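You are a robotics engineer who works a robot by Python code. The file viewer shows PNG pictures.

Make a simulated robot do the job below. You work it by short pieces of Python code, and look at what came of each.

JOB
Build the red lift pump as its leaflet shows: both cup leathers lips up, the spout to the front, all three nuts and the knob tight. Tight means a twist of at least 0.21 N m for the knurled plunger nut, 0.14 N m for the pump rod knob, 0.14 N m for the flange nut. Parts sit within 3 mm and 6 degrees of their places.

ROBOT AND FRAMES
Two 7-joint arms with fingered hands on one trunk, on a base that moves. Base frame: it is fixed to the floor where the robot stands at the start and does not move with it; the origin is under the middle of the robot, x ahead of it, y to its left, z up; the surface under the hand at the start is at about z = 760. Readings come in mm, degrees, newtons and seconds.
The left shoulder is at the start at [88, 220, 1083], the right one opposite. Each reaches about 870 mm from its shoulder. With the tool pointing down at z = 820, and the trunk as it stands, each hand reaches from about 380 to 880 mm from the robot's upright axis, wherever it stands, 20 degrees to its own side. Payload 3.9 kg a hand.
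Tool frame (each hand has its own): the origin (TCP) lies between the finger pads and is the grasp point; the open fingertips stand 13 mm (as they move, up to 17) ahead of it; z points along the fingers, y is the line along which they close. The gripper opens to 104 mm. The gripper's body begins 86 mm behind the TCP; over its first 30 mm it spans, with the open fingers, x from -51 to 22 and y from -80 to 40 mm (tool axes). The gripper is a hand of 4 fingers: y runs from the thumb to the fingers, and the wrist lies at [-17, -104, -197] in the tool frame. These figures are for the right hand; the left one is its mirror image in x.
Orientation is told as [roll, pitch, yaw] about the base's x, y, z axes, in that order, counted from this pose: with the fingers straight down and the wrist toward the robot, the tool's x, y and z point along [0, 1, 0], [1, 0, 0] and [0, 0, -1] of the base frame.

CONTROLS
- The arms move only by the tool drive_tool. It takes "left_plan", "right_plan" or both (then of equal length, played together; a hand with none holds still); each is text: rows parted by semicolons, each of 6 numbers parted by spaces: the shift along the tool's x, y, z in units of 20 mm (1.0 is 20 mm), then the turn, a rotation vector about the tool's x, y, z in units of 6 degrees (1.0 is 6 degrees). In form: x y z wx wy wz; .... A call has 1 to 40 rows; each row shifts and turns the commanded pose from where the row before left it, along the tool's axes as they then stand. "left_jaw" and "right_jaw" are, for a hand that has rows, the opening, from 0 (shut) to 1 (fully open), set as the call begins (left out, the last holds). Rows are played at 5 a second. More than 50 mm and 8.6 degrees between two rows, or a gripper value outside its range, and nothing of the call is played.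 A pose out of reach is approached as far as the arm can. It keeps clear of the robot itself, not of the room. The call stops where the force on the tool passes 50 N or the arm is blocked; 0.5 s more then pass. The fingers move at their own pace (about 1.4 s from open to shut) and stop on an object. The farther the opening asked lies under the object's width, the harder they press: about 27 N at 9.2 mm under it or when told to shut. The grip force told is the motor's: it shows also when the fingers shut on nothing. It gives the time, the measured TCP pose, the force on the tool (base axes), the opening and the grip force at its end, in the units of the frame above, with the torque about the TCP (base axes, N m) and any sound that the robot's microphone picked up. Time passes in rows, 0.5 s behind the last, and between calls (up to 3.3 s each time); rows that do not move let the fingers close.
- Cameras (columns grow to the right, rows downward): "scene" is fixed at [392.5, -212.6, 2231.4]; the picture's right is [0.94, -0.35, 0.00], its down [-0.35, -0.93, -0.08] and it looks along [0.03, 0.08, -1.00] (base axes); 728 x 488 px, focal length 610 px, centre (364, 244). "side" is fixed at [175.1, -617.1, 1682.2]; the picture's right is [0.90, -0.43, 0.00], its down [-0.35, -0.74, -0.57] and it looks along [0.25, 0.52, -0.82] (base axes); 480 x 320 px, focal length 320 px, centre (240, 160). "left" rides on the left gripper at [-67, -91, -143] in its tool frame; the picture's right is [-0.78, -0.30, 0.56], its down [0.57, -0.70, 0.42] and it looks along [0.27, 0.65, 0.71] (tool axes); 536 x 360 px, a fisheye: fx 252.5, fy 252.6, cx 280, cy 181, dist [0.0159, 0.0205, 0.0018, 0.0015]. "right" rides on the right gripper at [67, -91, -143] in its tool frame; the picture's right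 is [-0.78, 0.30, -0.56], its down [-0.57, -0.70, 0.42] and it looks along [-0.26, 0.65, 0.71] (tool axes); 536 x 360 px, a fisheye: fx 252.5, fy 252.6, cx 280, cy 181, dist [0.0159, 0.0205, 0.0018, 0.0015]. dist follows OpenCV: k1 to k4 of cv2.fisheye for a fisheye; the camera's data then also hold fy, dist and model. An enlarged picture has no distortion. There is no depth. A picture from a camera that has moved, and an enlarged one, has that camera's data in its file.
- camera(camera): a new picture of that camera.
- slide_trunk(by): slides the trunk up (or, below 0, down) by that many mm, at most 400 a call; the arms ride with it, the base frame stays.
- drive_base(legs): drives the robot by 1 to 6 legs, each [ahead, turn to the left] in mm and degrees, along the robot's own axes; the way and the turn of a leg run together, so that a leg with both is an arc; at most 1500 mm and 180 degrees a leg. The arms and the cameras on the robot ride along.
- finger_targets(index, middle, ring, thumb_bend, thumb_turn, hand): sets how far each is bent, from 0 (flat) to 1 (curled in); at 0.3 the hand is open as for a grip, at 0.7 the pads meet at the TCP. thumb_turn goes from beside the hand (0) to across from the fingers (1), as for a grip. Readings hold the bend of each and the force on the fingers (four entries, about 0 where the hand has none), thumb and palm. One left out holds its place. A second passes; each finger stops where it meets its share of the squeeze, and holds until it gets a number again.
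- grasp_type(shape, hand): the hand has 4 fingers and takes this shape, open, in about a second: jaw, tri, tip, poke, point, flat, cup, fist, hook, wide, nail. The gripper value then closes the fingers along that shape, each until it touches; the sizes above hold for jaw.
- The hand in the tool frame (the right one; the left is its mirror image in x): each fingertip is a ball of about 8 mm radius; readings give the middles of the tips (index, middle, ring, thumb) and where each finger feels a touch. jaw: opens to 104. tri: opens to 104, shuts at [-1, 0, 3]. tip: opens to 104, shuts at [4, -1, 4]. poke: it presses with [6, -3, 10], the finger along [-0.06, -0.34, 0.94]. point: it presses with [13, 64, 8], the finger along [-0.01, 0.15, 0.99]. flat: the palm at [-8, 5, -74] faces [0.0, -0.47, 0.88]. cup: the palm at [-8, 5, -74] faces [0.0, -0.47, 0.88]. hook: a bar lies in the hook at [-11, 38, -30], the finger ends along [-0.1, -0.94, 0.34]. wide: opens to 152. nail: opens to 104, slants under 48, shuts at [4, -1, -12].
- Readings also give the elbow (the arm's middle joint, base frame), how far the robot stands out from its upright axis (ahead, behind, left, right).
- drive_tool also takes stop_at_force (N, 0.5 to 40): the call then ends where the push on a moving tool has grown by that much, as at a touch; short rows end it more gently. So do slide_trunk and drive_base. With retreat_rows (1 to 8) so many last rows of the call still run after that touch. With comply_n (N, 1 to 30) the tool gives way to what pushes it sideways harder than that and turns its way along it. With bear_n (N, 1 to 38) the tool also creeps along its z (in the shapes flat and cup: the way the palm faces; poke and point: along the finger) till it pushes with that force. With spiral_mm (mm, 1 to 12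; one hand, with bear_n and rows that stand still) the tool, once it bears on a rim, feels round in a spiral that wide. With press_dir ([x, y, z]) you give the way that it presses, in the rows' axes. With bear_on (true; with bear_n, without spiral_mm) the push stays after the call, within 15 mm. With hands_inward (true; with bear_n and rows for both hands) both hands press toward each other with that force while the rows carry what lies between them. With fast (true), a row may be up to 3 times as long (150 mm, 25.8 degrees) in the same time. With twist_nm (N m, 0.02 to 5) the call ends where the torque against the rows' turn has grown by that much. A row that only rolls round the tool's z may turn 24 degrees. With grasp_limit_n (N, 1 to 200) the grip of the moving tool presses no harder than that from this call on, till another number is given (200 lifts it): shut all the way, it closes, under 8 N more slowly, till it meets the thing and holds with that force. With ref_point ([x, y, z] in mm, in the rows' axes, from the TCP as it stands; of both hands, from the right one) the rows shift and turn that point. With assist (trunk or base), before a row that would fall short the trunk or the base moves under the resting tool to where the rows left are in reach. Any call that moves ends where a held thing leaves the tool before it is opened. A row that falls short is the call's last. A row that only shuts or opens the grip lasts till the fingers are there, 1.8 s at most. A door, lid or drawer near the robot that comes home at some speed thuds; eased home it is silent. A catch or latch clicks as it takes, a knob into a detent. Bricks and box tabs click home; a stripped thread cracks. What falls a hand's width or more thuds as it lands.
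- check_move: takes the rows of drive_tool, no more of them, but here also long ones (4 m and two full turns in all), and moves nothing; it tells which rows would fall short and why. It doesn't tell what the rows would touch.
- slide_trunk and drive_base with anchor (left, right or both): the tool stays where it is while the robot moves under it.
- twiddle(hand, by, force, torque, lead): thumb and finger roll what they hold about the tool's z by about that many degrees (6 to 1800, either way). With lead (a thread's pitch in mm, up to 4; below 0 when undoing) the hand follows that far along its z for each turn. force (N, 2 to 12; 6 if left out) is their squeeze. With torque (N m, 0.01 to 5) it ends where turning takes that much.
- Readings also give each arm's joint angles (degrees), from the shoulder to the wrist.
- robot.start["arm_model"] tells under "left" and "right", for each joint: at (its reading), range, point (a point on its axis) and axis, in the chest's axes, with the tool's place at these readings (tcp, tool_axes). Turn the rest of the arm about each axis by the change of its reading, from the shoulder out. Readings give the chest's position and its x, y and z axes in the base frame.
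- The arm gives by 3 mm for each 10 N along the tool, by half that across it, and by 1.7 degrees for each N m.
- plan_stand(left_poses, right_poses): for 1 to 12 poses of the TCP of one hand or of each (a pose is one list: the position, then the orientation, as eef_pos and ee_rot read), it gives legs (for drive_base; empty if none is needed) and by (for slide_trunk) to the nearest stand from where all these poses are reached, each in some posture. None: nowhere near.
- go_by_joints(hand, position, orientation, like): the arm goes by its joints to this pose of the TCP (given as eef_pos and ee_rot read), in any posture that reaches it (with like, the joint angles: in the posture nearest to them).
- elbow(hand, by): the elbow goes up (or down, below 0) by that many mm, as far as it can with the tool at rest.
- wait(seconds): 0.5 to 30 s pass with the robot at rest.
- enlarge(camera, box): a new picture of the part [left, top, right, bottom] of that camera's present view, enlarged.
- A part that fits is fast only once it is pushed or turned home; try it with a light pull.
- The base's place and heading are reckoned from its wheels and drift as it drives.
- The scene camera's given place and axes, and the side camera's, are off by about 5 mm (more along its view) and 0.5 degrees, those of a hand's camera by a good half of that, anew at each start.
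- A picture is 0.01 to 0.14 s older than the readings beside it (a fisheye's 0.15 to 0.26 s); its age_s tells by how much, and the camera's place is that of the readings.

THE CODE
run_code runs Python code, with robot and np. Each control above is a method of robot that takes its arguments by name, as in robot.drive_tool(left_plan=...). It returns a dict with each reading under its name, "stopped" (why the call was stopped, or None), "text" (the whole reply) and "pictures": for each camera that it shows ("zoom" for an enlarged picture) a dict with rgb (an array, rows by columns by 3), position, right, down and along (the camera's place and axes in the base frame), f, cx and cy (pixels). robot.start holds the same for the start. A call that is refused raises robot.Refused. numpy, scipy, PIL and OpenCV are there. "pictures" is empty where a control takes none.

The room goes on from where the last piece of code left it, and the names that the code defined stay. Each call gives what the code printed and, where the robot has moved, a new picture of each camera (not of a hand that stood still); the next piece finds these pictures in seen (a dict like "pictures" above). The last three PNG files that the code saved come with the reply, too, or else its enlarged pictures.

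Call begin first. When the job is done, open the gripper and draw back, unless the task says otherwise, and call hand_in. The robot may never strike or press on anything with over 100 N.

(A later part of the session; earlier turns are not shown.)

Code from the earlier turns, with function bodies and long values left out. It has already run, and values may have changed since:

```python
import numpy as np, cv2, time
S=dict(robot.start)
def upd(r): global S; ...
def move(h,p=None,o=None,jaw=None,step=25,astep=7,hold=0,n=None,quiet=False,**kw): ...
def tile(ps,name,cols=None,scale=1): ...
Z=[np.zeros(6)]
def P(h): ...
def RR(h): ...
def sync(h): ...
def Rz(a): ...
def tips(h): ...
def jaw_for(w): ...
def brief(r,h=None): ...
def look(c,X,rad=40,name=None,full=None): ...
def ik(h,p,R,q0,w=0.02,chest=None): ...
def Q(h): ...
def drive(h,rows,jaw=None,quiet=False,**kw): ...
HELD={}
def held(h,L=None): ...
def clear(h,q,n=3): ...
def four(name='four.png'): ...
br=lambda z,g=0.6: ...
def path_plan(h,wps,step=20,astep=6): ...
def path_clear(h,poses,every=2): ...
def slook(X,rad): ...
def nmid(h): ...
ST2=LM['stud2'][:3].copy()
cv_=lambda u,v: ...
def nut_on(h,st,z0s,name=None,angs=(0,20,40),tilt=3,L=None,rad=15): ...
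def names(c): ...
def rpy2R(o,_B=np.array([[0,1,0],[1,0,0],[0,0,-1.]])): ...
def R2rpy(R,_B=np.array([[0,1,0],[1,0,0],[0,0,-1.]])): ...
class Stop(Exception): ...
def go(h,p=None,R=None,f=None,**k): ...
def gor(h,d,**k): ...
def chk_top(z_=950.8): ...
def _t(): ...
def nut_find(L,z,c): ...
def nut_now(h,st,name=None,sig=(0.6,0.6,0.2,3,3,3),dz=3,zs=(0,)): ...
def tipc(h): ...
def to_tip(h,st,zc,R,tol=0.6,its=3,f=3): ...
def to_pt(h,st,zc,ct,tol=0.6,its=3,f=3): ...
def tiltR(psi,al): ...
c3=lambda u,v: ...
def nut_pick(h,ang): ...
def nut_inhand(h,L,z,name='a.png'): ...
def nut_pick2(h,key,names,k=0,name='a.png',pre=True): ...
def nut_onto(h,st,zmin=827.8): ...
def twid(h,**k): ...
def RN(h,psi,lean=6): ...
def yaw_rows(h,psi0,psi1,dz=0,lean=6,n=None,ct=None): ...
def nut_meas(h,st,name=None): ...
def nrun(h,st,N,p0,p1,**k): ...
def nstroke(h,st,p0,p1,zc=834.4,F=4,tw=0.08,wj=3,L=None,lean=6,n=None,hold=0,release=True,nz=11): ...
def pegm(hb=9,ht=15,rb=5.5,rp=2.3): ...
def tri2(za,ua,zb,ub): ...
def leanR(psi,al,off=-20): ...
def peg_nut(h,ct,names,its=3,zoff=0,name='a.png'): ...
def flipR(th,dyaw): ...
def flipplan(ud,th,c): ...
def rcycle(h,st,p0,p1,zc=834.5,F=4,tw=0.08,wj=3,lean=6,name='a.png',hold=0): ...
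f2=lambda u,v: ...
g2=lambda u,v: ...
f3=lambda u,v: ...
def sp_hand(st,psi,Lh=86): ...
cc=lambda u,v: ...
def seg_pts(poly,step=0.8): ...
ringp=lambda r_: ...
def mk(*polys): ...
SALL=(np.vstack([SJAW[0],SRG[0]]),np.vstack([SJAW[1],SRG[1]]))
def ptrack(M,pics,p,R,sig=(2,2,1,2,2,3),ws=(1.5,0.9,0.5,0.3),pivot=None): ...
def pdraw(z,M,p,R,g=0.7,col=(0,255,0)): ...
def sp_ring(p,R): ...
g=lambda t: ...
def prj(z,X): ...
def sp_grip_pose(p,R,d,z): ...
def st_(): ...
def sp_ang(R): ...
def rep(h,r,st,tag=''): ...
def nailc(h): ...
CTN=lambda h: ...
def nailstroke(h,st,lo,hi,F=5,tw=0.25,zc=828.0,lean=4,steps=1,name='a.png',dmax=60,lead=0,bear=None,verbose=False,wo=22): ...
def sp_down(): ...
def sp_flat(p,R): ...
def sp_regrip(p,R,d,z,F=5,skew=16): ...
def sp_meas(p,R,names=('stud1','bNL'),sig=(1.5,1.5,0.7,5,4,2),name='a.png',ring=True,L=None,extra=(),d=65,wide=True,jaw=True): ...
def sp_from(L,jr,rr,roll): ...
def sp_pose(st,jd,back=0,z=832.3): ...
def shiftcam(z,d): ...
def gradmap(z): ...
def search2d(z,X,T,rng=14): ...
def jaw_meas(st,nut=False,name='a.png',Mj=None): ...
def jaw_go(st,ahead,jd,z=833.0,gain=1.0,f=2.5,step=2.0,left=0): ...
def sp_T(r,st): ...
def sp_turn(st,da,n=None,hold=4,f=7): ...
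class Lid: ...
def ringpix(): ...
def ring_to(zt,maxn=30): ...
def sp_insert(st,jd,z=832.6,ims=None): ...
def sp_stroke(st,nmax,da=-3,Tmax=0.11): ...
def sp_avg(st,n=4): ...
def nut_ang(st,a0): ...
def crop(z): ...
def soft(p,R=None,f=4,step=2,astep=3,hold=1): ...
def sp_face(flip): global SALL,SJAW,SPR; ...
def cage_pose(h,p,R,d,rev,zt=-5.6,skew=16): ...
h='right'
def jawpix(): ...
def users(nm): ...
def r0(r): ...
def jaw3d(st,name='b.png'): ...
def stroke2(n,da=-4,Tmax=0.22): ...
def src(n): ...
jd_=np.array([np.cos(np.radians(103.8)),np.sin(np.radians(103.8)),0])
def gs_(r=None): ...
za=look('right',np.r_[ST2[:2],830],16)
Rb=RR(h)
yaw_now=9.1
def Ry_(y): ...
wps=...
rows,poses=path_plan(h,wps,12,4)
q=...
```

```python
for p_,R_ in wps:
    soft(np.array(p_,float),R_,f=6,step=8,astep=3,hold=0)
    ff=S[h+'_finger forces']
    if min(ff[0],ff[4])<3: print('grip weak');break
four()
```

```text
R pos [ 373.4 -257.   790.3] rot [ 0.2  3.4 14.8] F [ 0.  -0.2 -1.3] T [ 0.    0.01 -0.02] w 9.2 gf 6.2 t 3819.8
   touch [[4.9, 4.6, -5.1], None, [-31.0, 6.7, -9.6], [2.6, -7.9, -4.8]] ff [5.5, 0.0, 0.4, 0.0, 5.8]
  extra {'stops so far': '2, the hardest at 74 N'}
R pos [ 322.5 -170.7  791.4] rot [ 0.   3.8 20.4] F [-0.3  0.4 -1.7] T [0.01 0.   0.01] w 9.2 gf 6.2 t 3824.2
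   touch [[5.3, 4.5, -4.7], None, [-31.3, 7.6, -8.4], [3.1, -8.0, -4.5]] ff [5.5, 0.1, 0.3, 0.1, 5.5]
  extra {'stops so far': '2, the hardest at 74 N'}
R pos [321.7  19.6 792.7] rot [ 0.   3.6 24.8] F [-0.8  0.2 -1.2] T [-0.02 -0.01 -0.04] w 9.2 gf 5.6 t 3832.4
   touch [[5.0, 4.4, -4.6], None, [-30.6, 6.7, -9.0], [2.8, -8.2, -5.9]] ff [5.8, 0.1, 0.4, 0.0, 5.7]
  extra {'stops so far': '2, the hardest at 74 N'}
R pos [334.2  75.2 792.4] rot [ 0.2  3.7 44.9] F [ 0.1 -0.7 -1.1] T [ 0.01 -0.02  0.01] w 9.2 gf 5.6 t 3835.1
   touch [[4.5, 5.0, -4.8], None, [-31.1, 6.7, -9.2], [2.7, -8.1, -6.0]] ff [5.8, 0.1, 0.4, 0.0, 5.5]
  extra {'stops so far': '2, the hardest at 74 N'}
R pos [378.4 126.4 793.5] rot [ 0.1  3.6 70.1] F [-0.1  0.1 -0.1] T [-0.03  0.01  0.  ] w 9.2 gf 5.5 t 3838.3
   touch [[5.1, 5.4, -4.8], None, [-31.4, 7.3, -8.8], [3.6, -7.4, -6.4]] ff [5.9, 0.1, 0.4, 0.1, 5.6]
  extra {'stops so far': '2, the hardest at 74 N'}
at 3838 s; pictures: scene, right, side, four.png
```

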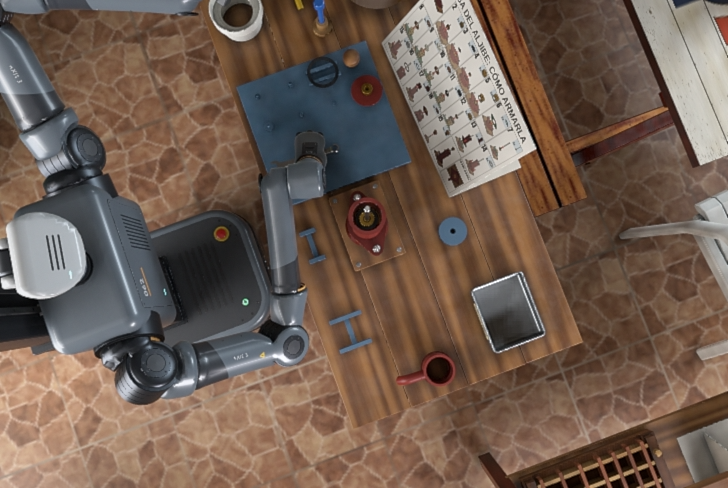

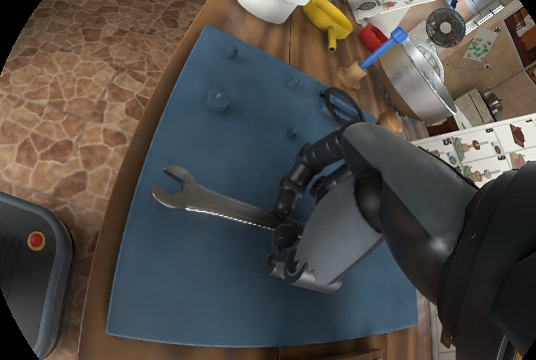

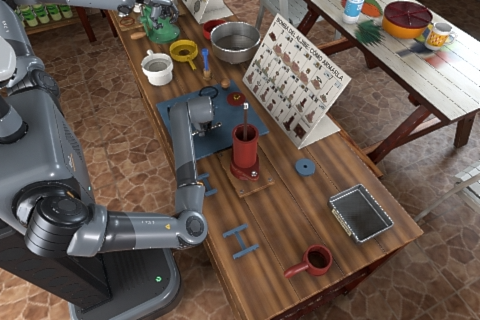

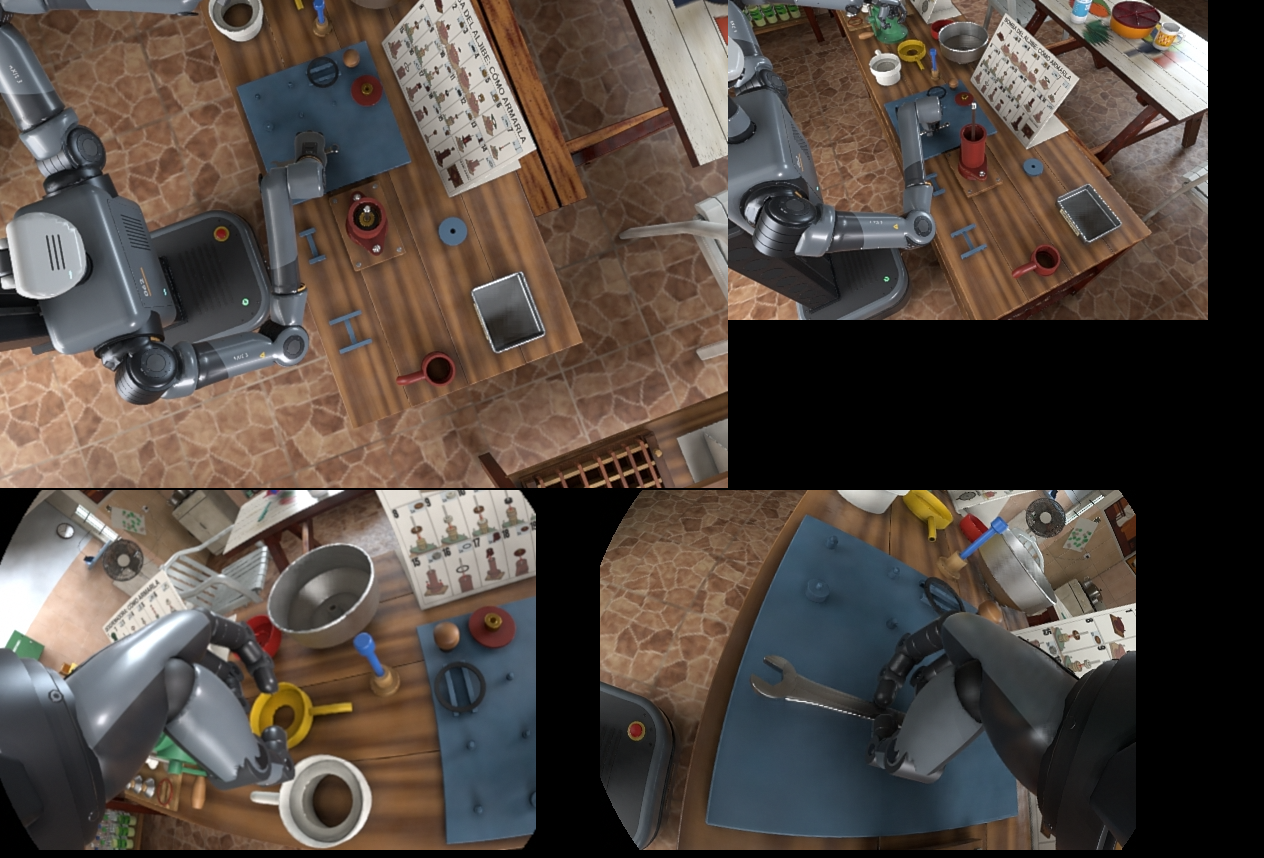

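```python
rows,poses=path_plan(h,[((392,137,780),Ry_(72))],12,4);path_clear(h,poses,4)
soft(np.array([392,137,780.]),Ry_(72),f=5,step=5,astep=3,hold=1)
psp,Rsp=held(h);print(psp,sp_ang(Rsp))
try:
    sp_down()
except Stop as e:
    print('stop',e);sync(h);gs_()
gs_()
```

```text
0 [ 50.  18. -53.  98.  52. -73.   2.] 0.0 [(51, 'fore', 'cyl'), (51, 'wrist', 'cyl')]
1 [ 50.  17. -54.  95.  53. -72.   0.] 0.0 [(47, 'fore', 'cyl'), (50, 'wrist', 'cyl')]
R pos [392.5 136.7 781. ] rot [ 0.1  3.9 71.5] F [-0.5  0.5 -0.2] T [-0.01  0.    0.  ] w 9.2 gf 5.7 t 3839.8
   touch [[5.2, 4.0, -4.3], None, [-30.7, 6.7, -8.8], [2.5, -8.4, -6.2]] ff [5.8, 0.0, 0.4, 0.1, 5.5]
  extra {'stops so far': '2, the hardest at 74 N'}
[309.37 138.55 786.49] [  0.1   0.7 166.6]
R pos [392.7 136.4 769. ] rot [ 0.2  3.7 72.1] F [ 0.5 -0.3  1.6] T [ 0.03 -0.04 -0.02] w 9.1 gf 7.0 t 3842.1
   touch [[5.0, 4.6, -6.1], None, [-30.1, 7.4, -9.8], [1.7, -9.2, -5.4]] ff [6.0, 0.0, 1.4, 0.1, 6.9]
  STOPPED: stopped in row 8 (right hand): the force on the tool changed by as much as was asked; the commanded pose now l
  extra {'stops so far': '2, the hardest at 74 N'}
stop stopped in row 8 (right hand): the force on the tool changed by as much as was asked; the commanded pose now lies on the row's line, as far along as the tool got
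    [392.7, 136.4, 769.0] [0.2, 3.7, 72.1] w 9.1 ff [6.0, 0.0, 1.4, 0.1, 6.9, 0.0] [[5.0, 4.6, -6.1], None, [-30.1, 7.4, -9.8], [1.7, -9.2, -5.4]]
    [392.7, 136.4, 769.0] [0.2, 3.7, 72.1] w 9.1 ff [6.0, 0.0, 1.4, 0.1, 6.9, 0.0] [[5.0, 4.6, -6.1], None, [-30.1, 7.4, -9.8], [1.7, -9.2, -5.4]]
at 3842 s; pictures: scene, right, side
```

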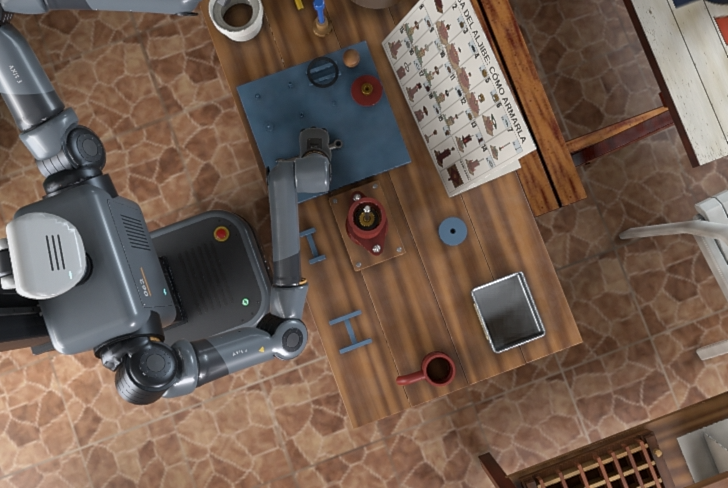

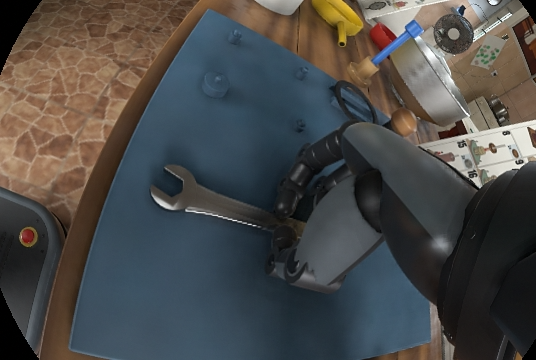

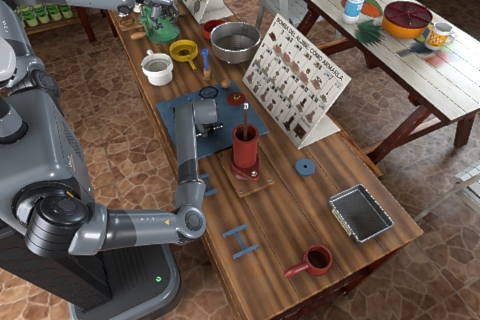

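```python
r=drive(h,Z*3,jaw=jaw_for(13),grasp_limit_n=200,quiet=True);r=drive(h,Z*3,jaw=jaw_for(24),quiet=True);gs_()
gor(h,(0,0,25),step=5,hold=0,f=6)
wps=[((375,115,850),rpy2R([0,0,65])),((325,30,860),rpy2R([0,0,60])),((322,-130,880),rpy2R([0,0,62])),((345,-200,890),rpy2R([0,0,50])),((380,-330,940),rpy2R([0,0,20]))]
rows,poses=path_plan(h,wps,20,6);path_clear(h,poses,4);print(len(rows))
r=drive(h,rows+Z,quiet=True);brief(r,h)
psp,Rsp=sp_flat(psp*[1,1,0]+[0,0,775.7],Rsp)
z=slook(0.5*(psp+sp_ring(psp,Rsp)),100);tile([pdraw(z,SALL,psp,Rsp)],'a.png',1,1)
```

```text
[392.8, 136.5, 768.7] [0.2, 3.8, 72.1] w 24.0 ff [0.1, 0.0, 0.0, 0.1, 0.0, 0.1] [[5.0, 4.6, -6.1], None, [-30.1, 7.4, -9.8], [1.7, -9.2, -5.4]]
R pos [390.2 138.6 793.9] rot [ 0.2  3.7 72.1] F [-0.1  0.9 -0.1] T [ 0.01 -0.02  0.01] w 24.0 gf 0.0 t 3846.3
  extra {'stops so far': '2, the hardest at 74 N'}
0 [ 51.  18. -52. 100.  52. -74.   3.] 0.0 [(56, 'fore', 'cyl'), (60, 'wrist', 'cyl')]
4 [ 46.  24. -47. 114.  49. -79.  13.] 0.0 [(66, 'neck', 'cyl'), (74, 'palm', 'cyl')]
8 [ 37.  34. -42. 130.  49. -83.  16.] 0.0 [(74, 'palm', 'cyl'), (76, 'neck', 'cyl')]
12 [ 29.  43. -31. 136.  58. -84.   9.] 0.0 [(41, 'palm', 'cyl'), (76, 'palm', 'rod')]
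16 [ 20.  50. -17. 138.  69. -84.  -0.] 0.0 [(41, 'palm', 'cyl'), (75, 'palm', 'rod')]
20 [ 13.  53.  -5. 137.  72. -85.  -2.] 0.0 [(67, 'palm', 'cyl'), (99, 'palm', 'rod')]
24 [ 10.  55.   5. 134.  70. -87.   4.] 0.0 [(122, 'palm', 'cyl'), (149, 'palm', 'rod')]
28 [  9.  58.  11. 130.  67. -89.  11.] 0.0 [(188, 'palm', 'cyl'), (203, 'palm', 'spout')]
29 [  9.  58.  12. 129.  66. -90.  13.] 0.0 [(200, 'palm', 'spout'), (205, 'palm', 'cyl')]
30
R pos [ 381.3 -331.4  937.8] rot [ 0.1 -0.1 20.1] F [-0.7 -0.3  0.2] T [-0.01 -0.03  0.  ] w 24.0 gf 0.0 t 3852.7
  extra {'stops so far': '2, the hardest at 74 N'}
flat [309.19 139.21 775.71] [  0.   0. 165.] 211
at 3853 s; pictures: scene, right, side, a.png
```

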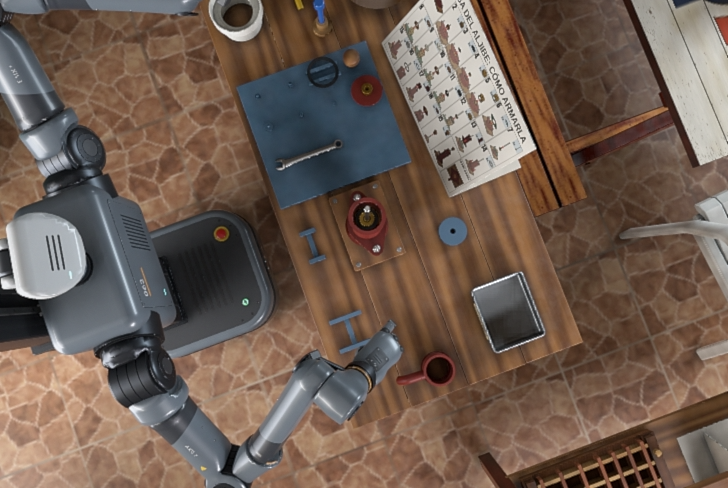

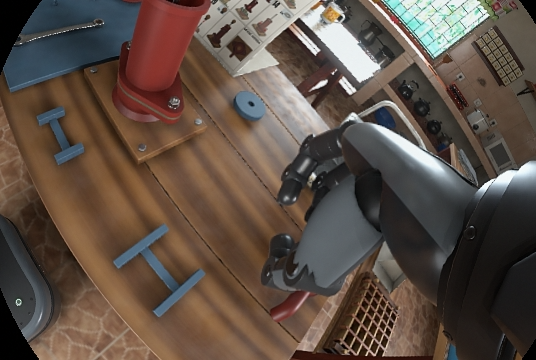

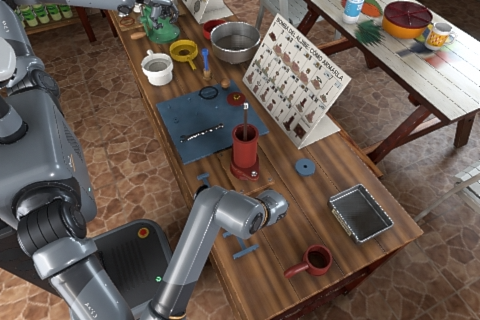

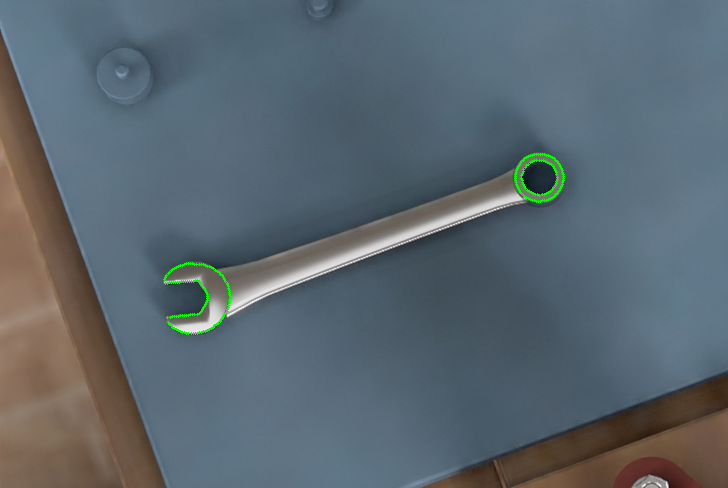

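```python
h='left'
rg=sp_ring(psp,Rsp);u_=(rg-psp)*[1,1,0];u_/=np.linalg.norm(u_);hd=np.degrees(np.arctan2(u_[1],u_[0]));cm=psp+u_*68;print(rg,hd,cm)
r=robot.grasp_type(shape='tri',hand=h);upd(r);sync(h)
r=drive(h,Z*5,jaw=jaw_for(30),grasp_limit_n=200,quiet=True);print(tips(h))
Rt=rpy2R([0,0,hd-90])
wps=[((385,300,950),rpy2R([0,0,-30])),((cm[0],cm[1],830),Rt)]
rows,poses=path_plan(h,wps,20,6);path_clear(h,poses,4)
r=drive(h,rows+Z,quiet=True);brief(r,h)
four()
```

```text
[459.53 136.1  777.42] -1.185410234482254 [377.17 137.81 775.71]
[[ -8.9  23.3   4.2]
 [ 10.8  22.2   4.3]
 [ 29.8  -7.2 -54.4]
 [  0.  -23.7   3.1]]
0 [ 28. 124. -28. 120.  91. -51.  51.] 0.0 [(178, 'palm', 'bottle'), (238, 'neck', 'bottle')]
4 [ 31. 122. -30. 126.  98. -43.  33.] 0.0 [(156, 'palm', 'bottle'), (224, 'neck', 'bottle')]
8 [ 33. 114. -29. 128. 103. -43.  13.] 0.0 [(161, 'palm', 'bottle'), (211, 'neck', 'bottle')]
12 [ 35.  99. -30. 127. 104. -49.  -6.] 0.0 [(181, 'palm', 'bottle'), (190, 'neck', 'bottle')]
16 [ 39.  83. -36. 123. 104. -58. -25.] 0.0 [(157, 'palm', 'table'), (179, 'neck', 'bottle')]
20 [ 45.  67. -43. 115. 104. -68. -43.] 0.0 [(113, 'palm', 'table'), (120, 'palm', 's1')]
L pos [377.6 138.  830.8] rot [  0.2   0.1 -91.3] F [ 0.3 -0.1  0.2] T [ 0.01 -0.04 -0.02] w 30.8 gf 0.1 t 3861.6
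  extra {'stops so far': '2, the hardest at 74 N'}
at 3862 s; pictures: scene, left, side, four.png
```

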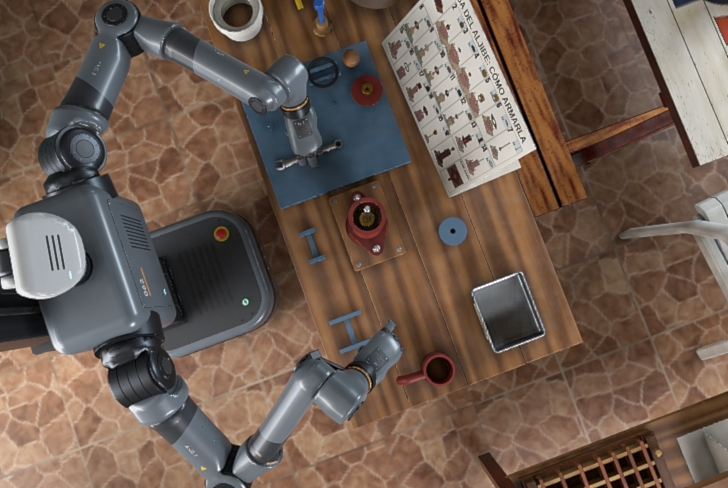

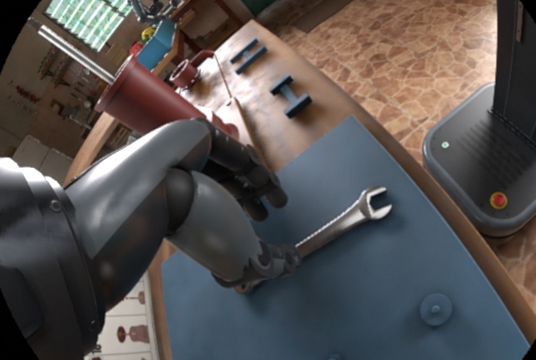

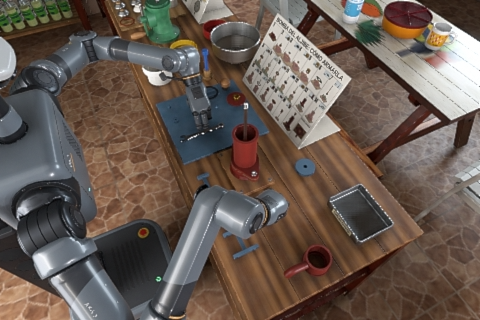

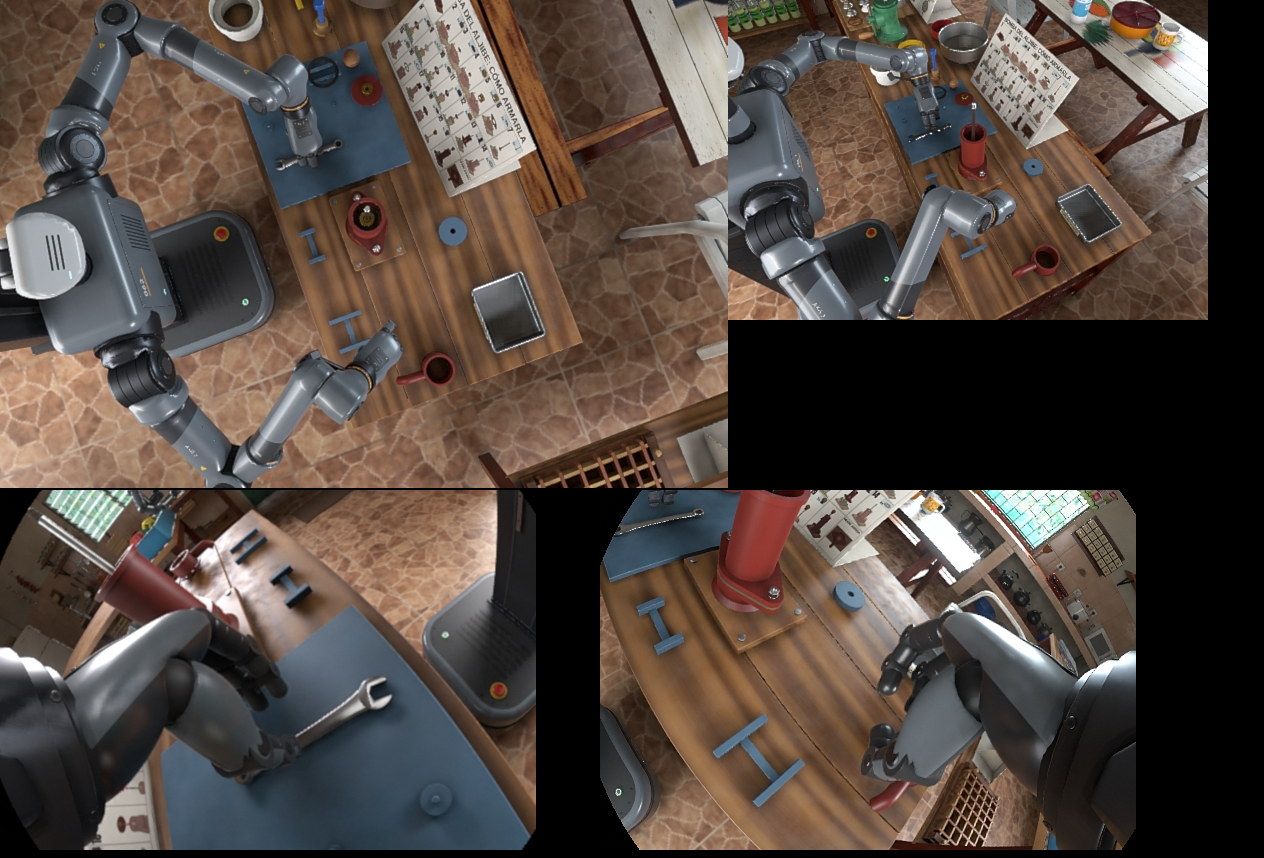

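```python
go(h,np.r_[cm[:2],790],step=8,hold=0,f=6)
try: go(h,np.r_[cm[:2],779],step=1.5,hold=1,f=2.5)
except Stop as e: sync(h)
gs_()
r=drive(h,Z*8,jaw=0,grasp_limit_n=10,quiet=True);gs_();print(tips(h))
z=look('left',cm-u_*30,70);tile([z],'a.png',1,1)
```

```text
L pos [376.9 136.6 788.8] rot [  0.2   0.1 -91.3] F [ 0.4 -0.4 -1. ] T [0.02 0.01 0.  ] w 30.8 gf 0.1 t 3863.6
  extra {'stops so far': '2, the hardest at 74 N'}
L pos [377.4 136.7 782.5] rot [  0.2   0.1 -91.3] F [0.2 0.9 0.9] T [-0.02  0.    0.01] w 31.0 gf 0.0 t 3865.6
   touch [[-12.3, 22.8, 12.5], None, None, None] ff [0.3, 0.1, 0.0, 0.0, 0.3]
  STOPPED: stopped in row 8 (left hand): the force on the tool changed by as much as was asked; the commanded pose now li
  extra {'stops so far': '2, the hardest at 74 N'}
    [377.4, 136.7, 782.5] [0.2, 0.1, -91.3] w 31.0 ff [0.3, 0.1, 0.0, 0.0, 0.3, 0.0] [[-12.3, 22.8, 12.5], None, None, None]
    [377.8, 136.2, 785.0] [0.3, 0.1, -91.3] w 1.9 ff [0.7, 4.6, 0.1, 0.0, 5.4, 0.0] [[-6.4, -0.3, 6.7], [10.2, 2.2, 11.4], None, [2.9, -10.2, 10.4]]
[[ -7.5   3.9   2.5]
 [ 11.4   5.8   4. ]
 [ 30.1  -6.9 -59. ]
 [  0.1  -9.7   2.4]]
at 3868 s; pictures: scene, left, side, a.png
```

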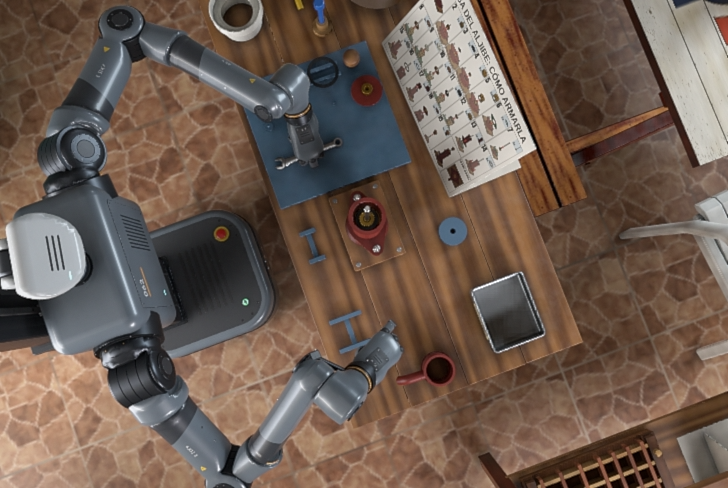

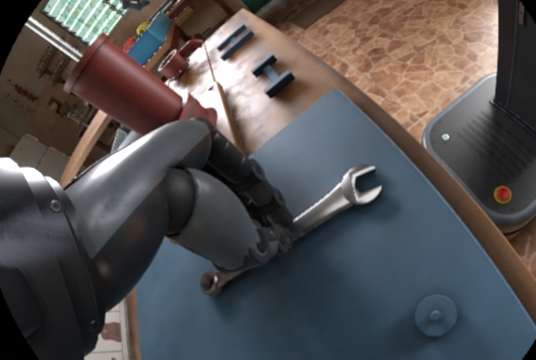

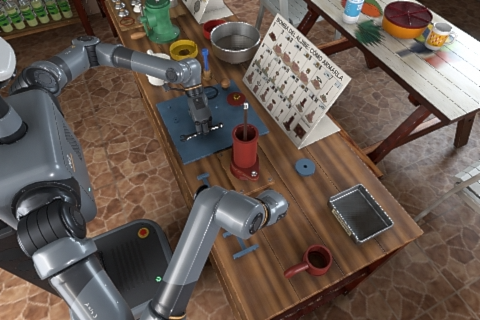

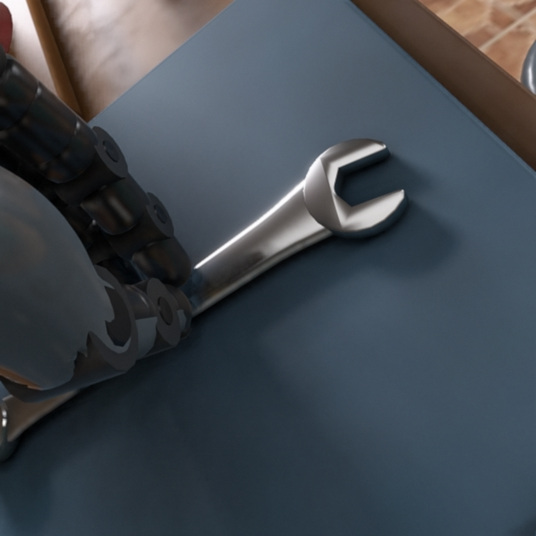

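```python
gor(h,(0,0,12),step=4,hold=0)
r=drive(h,Z*4,jaw=jaw_for(30),grasp_limit_n=200,quiet=True)
gor(h,(0,0,35),step=10,hold=0)
r=robot.grasp_type(shape='nail',hand=h);upd(r);sync(h)
r=drive(h,Z*7,jaw=jaw_for(24),grasp_limit_n=200,quiet=True);print(tips(h))
go(h,P(h)+[0,110,20],step=20,hold=1)
psp,Rsp=sp_flat(psp,Rsp)
pg,Rg,cg=cage_pose(h,psp,Rsp,79,False,zt=-5.3);print(pg,R2rpy(Rg),cg)
# goal on the rails, still blank face up
HOMEJ=np.array([320.1,-157.1,775.7]);HOMER=np.array([310.8,-7.1,778]);hdH=np.degrees(np.arctan2(*(HOMER-HOMEJ)[1::-1]));print(hdH)
rg=sp_ring(psp,Rsp);hd=np.degrees(np.arctan2(*(rg-psp)[1::-1]))
D=Rz(hdH-hd);pH=HOMEJ+D@(pg-psp);RH=D@Rg;print(pH,R2rpy(RH))
q=Q(h)
for p_,R_ in [(pg,Rg),(np.array([350,110,785.]),Rz(-40)@RH),(np.array([325,60,785.]),RH),(pH+[0,60,15],RH),(pH,RH)]:
    q,e=ik(h,p_,R_,q);print(np.round(q),round(e,1),clear(h,q,2))
```

```text
L pos [376.1 136.5 794.4] rot [  0.2   0.1 -91.2] F [-0.8 -1.  -0.8] T [-0.01  0.06  0.01] w 0.3 gf 10.4 t 3869.2
   touch [None, [7.9, 3.1, 12.1], None, [2.9, -7.3, 9.3]] ff [0.0, 4.2, 0.1, 0.0, 5.7]
  extra {'stops so far': '2, the hardest at 74 N'}
L pos [376.4 136.8 829.5] rot [  0.2   0.1 -91.2] F [ 0.1  0.5 -0.4] T [-0.03  0.   -0.05] w 28.3 gf 0.1 t 3872.2
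  extra {'stops so far': '2, the hardest at 74 N'}
[[ -9.5  19.4 -12.1]
 [ 10.7  -3.5 -45.7]
 [ 30.   -7.  -54.3]
 [ -1.7 -21.1 -13.1]]
L pos [377.5 246.7 848.6] rot [ -0.1   0.1 -91.3] F [0.6 0.  0.2] T [-0.01  0.    0.01] w 25.0 gf 0.0 t 3877.8
  extra {'stops so far': '2, the hardest at 74 N'}
flat [309.74 139.24 775.7 ] [ -0.   0. 168.] 98
[393.9  140.28 767.25] [  0.     0.   -72.17] [388.7  141.76 772.55]
93.5477970696679
[316.53 -73.01 767.25] [ 0.    0.   19.55]
[ 35.  64. -44. 116.  85. -57. -25.] 0.0 [(50, 'palm', 'table'), (77, 'neck', 'table')]
[ 17.  50. -40. 135.  25. -77.  44.] 0.0 [(68, 'palm', 'table'), (95, 'neck', 'table')]
[  22.   27.  -55.  128.   -4. -111.   79.] 0.0 [(68, 'palm', 'table'), (92, 'palm', 'flange')]
[  46.   29.  -72.  124.   16. -113.  105.] 0.0 [(54, 'palm', 'flange'), (73, 'palm', 'cyl')]
[  49.   18.  -75.  113.   16. -113.  108.] 0.0 [(29, 'palm', 'flange'), (52, 'palm', 'cyl')]
at 3878 s; pictures: scene, left, side, 10139_zoom.png, 10141_zoom.png
```

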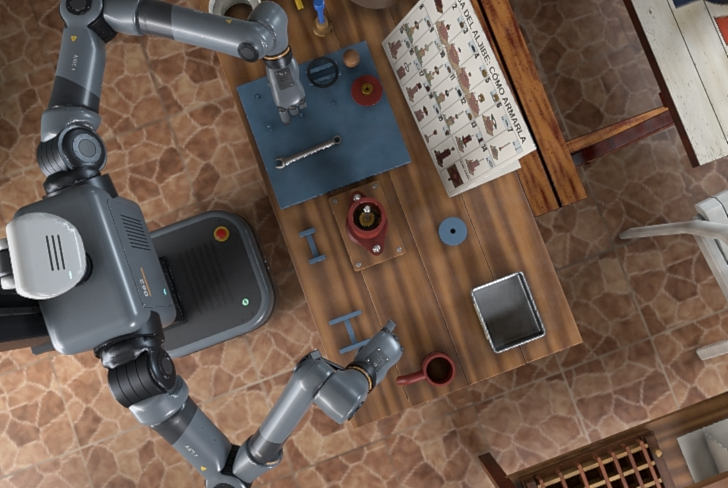

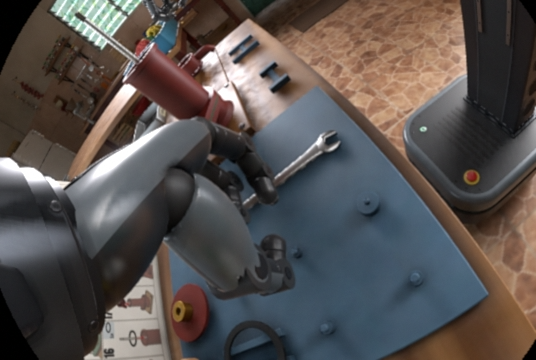

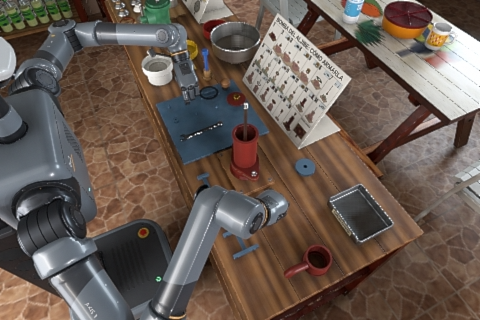

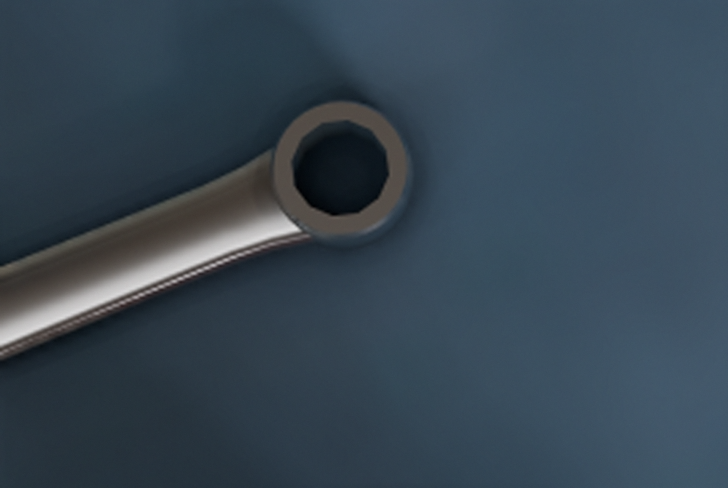

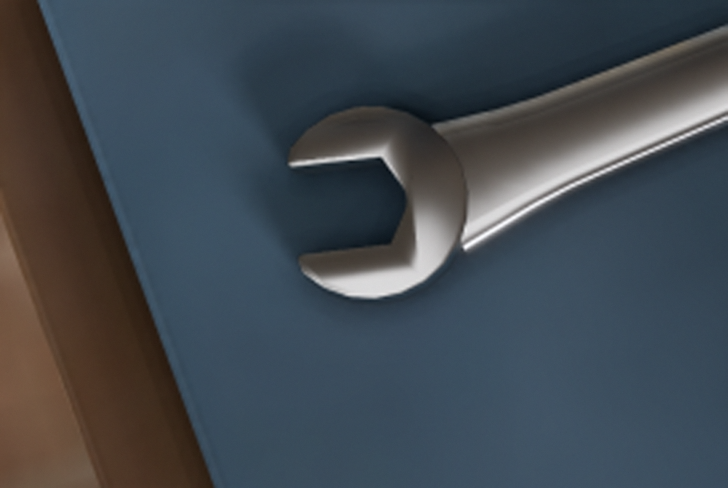

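```python
psp,Rsp=sp_flat(psp,Rsp);psp,Rsp=sp_flat(psp,Rsp)
pg,Rg,cg=cage_pose(h,psp,Rsp,79,False,zt=-5.3);print(pg,R2rpy(Rg),cg)
go(h,np.r_[pg[:2],810],Rg,step=15,hold=0)
go(h,np.r_[pg[:2],778],Rg,step=6,hold=2,f=5)
e_=pg[:2]-np.array(S[h+'_eef_pos'])[:2];print(e_)
try: go(h,np.r_[pg[:2],765],step=2,hold=1,f=2.5)
except Stop as e: sync(h)
gs_();print(tips(h))
z=look('left',cg,35);tile([br(z,0.6)],'a.png',1,1)
```

```text
flat [309.67 139.32 775.7 ] [  0.    0.  168.9] 134
flat [309.69 139.27 775.7 ] [  0.   0. 169.] 128
[393.82 141.72 767.26] [  0.     0.   -71.21] [388.59 143.11 772.56]
L pos [393.5 141.9 811.9] rot [ -0.2   0.2 -71.3] F [-1.  -0.3  0.2] T [ 0.01 -0.03  0.01] w 25.0 gf 0.0 t 3880.2
  extra {'stops so far': '2, the hardest at 74 N'}
L pos [393.7 141.6 777.9] rot [ -0.1   0.1 -71. ] F [ 0.12  0.29 -0.13] T [0.   0.04 0.02] w 25.0 gf 0.0 t 3882.1
  extra {'stops so far': '2, the hardest at 74 N'}
[0.12 0.12]
L pos [393.5 141.7 765.9] rot [  0.   0. -71.] F [-0.8 -0.1  1.8] T [0.02 0.03 0.03] w 25.0 gf 0.1 t 3884.1
   touch [[-9.4, 18.7, -6.0], None, None, [-5.9, -16.2, -5.0]] ff [0.6, 0.0, 0.0, 0.1, 1.6]
  extra {'stops so far': '2, the hardest at 74 N'}
    [393.5, 141.7, 765.9] [0.0, 0.0, -71.0] w 25.0 ff [0.6, 0.0, 0.0, 0.1, 1.6, 0.1] [[-9.4, 18.7, -6.0], None, None, [-5.9, -16.2, -5.0]]
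[[ -9.5  19.4 -12.1]
 [ 10.7  -3.5 -45.7]
 [ 30.   -7.  -54.3]
 [ -1.7 -21.1 -13.1]]
at 3885 s; pictures: scene, left, side, a.png
```

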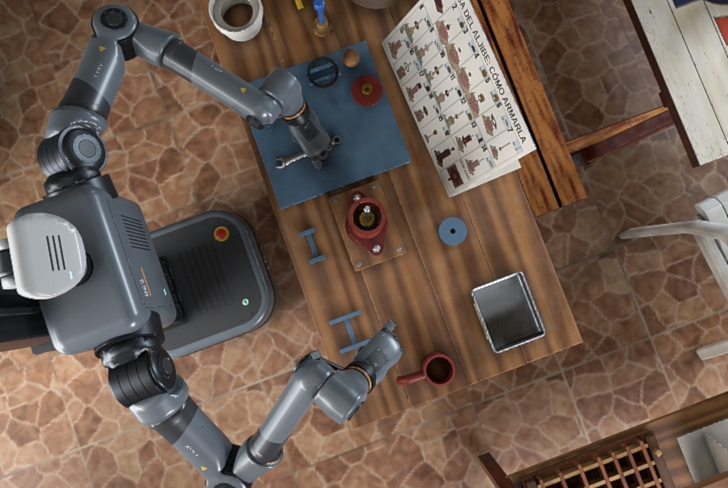

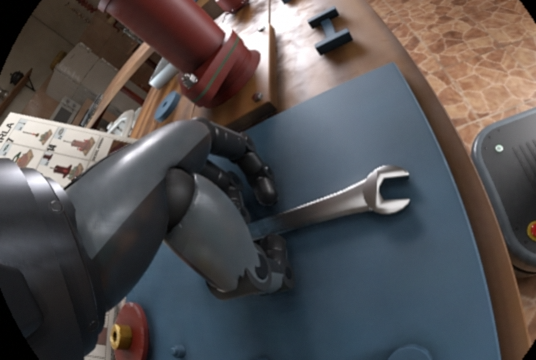

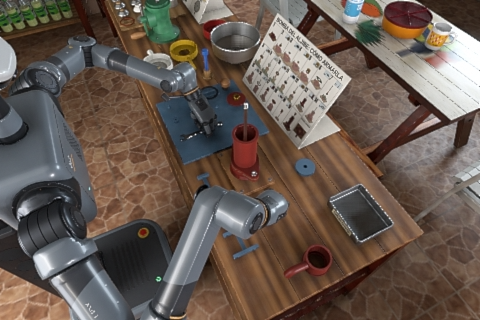

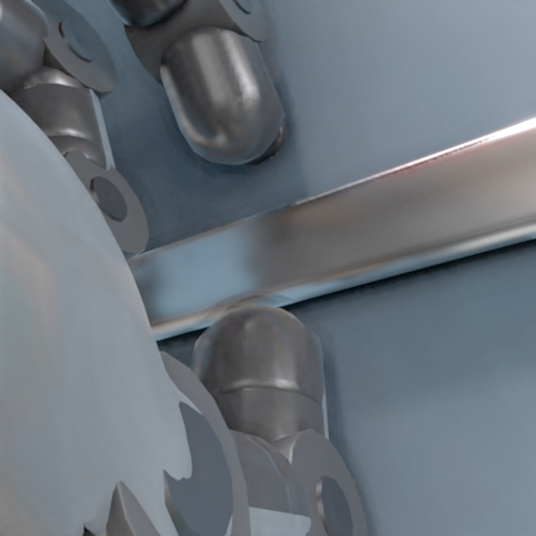

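```python
r=drive(h,Z*9,jaw=0,grasp_limit_n=6,bear_n=2,quiet=True);sync(h);gs_();print(tips(h))
ring_to(-18.5)
r=robot.finger_targets(ring=S[h+'_bend'][2]+0.003,hand=h);upd(r);gs_();print(tips(h))
z=look('left',cg,45);tile([br(z,0.6)],'a.png',1,1)
```

```text
[393.4, 141.4, 765.9] [0.0, 0.0, -71.0] w 8.6 ff [4.1, 0.0, 0.1, 0.0, 3.8, 0.0] [[-6.3, 3.6, -9.5], None, None, [-1.9, -8.9, -10.8]]
[[ -8.4   9.4 -10.8]
 [ 11.4  -4.1 -53.8]
 [ 29.8  -5.3 -61. ]
 [ -0.3 -14.8 -13.8]]
16 [0.75, 0.99, 0.8, 0.5, 1.0] [4.0, 0.0, 0.8, 0.0, 4.0, 0.0] [ 29.1  -9.7 -21.1] [[-6.4, 3.2, -8.8], None, [30.0, 7.2, -10.4], [-2.3, -8.7, -9.7]]
    [393.5, 141.2, 766.4] [0.0, 0.0, -71.0] w 9.4 ff [4.3, 0.0, 0.8, 0.0, 4.0, 0.1] [[-5.7, 3.6, -8.0], None, [29.1, 4.8, -11.5], [-2.5, -9.6, -8.9]]
[[ -8.4   9.4 -10.8]
 [ 11.6  -2.5 -55. ]
 [ 28.9 -12.2 -20. ]
 [ -0.3 -14.8 -13.8]]
at 3903 s; pictures: scene, left, side, a.png
```

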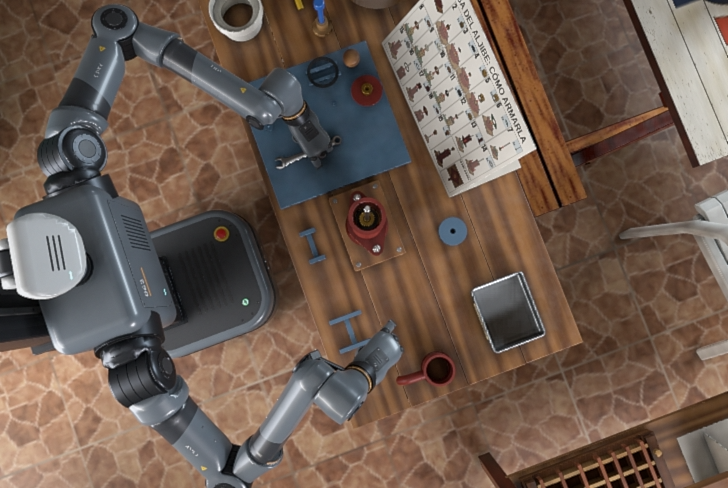

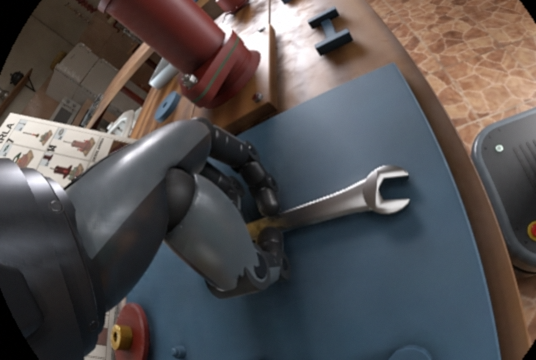

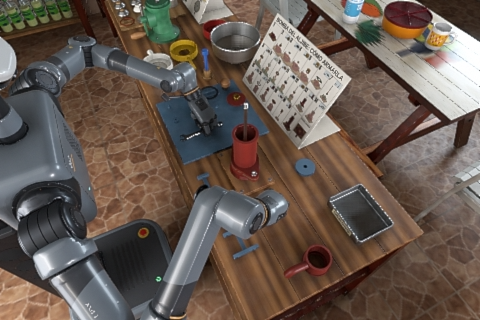

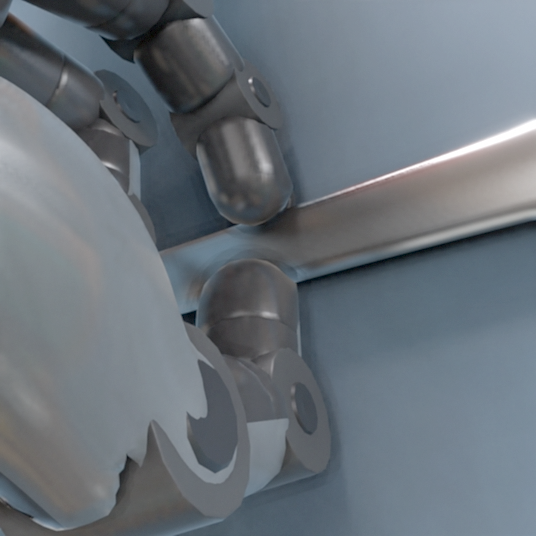

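```python
sync(h)
HELD['left']=(RR(h).T@(psp-np.array(S[h+'_eef_pos'])),RR(h).T@Rsp)
soft(P(h)+[0,0,6],None,f=5,step=2,hold=1);gs_()
soft(P(h)+[0,0,6],None,f=5,step=2,hold=1);gs_()
z=look('left',cg-u_*35,65);tile([br(z,0.7)],'a.png',1,1)
```

```text
L pos [394.6 142.6 770. ] rot [  0.    0.1 -71. ] F [-0.1  0.2 -0.9] T [ 0.01 -0.02  0.  ] w 9.1 gf 4.3 t 3904.3
   touch [[-5.2, 2.7, -8.0], None, [30.4, 5.0, -9.7], [-1.9, -9.4, -7.1]] ff [3.9, 0.0, 0.4, 0.1, 4.5]
  extra {'stops so far': '2, the hardest at 74 N'}
    [394.6, 142.6, 770.0] [0.0, 0.1, -71.0] w 9.1 ff [3.9, 0.0, 0.4, 0.1, 4.5, 0.1] [[-5.2, 2.7, -8.0], None, [30.4, 5.0, -9.7], [-1.9, -9.4, -7.1]]
L pos [394.7 141.3 776.4] rot [  0.    0.1 -71. ] F [-0.3  0.4 -0.6] T [0.01 0.   0.03] w 9.1 gf 4.3 t 3905.5
   touch [[-5.2, 3.0, -7.5], None, [30.0, 5.3, -10.8], [-2.2, -8.7, -6.5]] ff [3.8, 0.0, 0.4, 0.1, 4.7]
  extra {'stops so far': '2, the hardest at 74 N'}
    [394.7, 141.3, 776.4] [0.0, 0.1, -71.0] w 9.1 ff [3.8, 0.0, 0.4, 0.1, 4.7, 0.0] [[-5.2, 3.0, -7.5], None, [30.0, 5.3, -10.8], [-2.2, -8.7, -6.5]]
at 3906 s; pictures: scene, left, side, a.png
```

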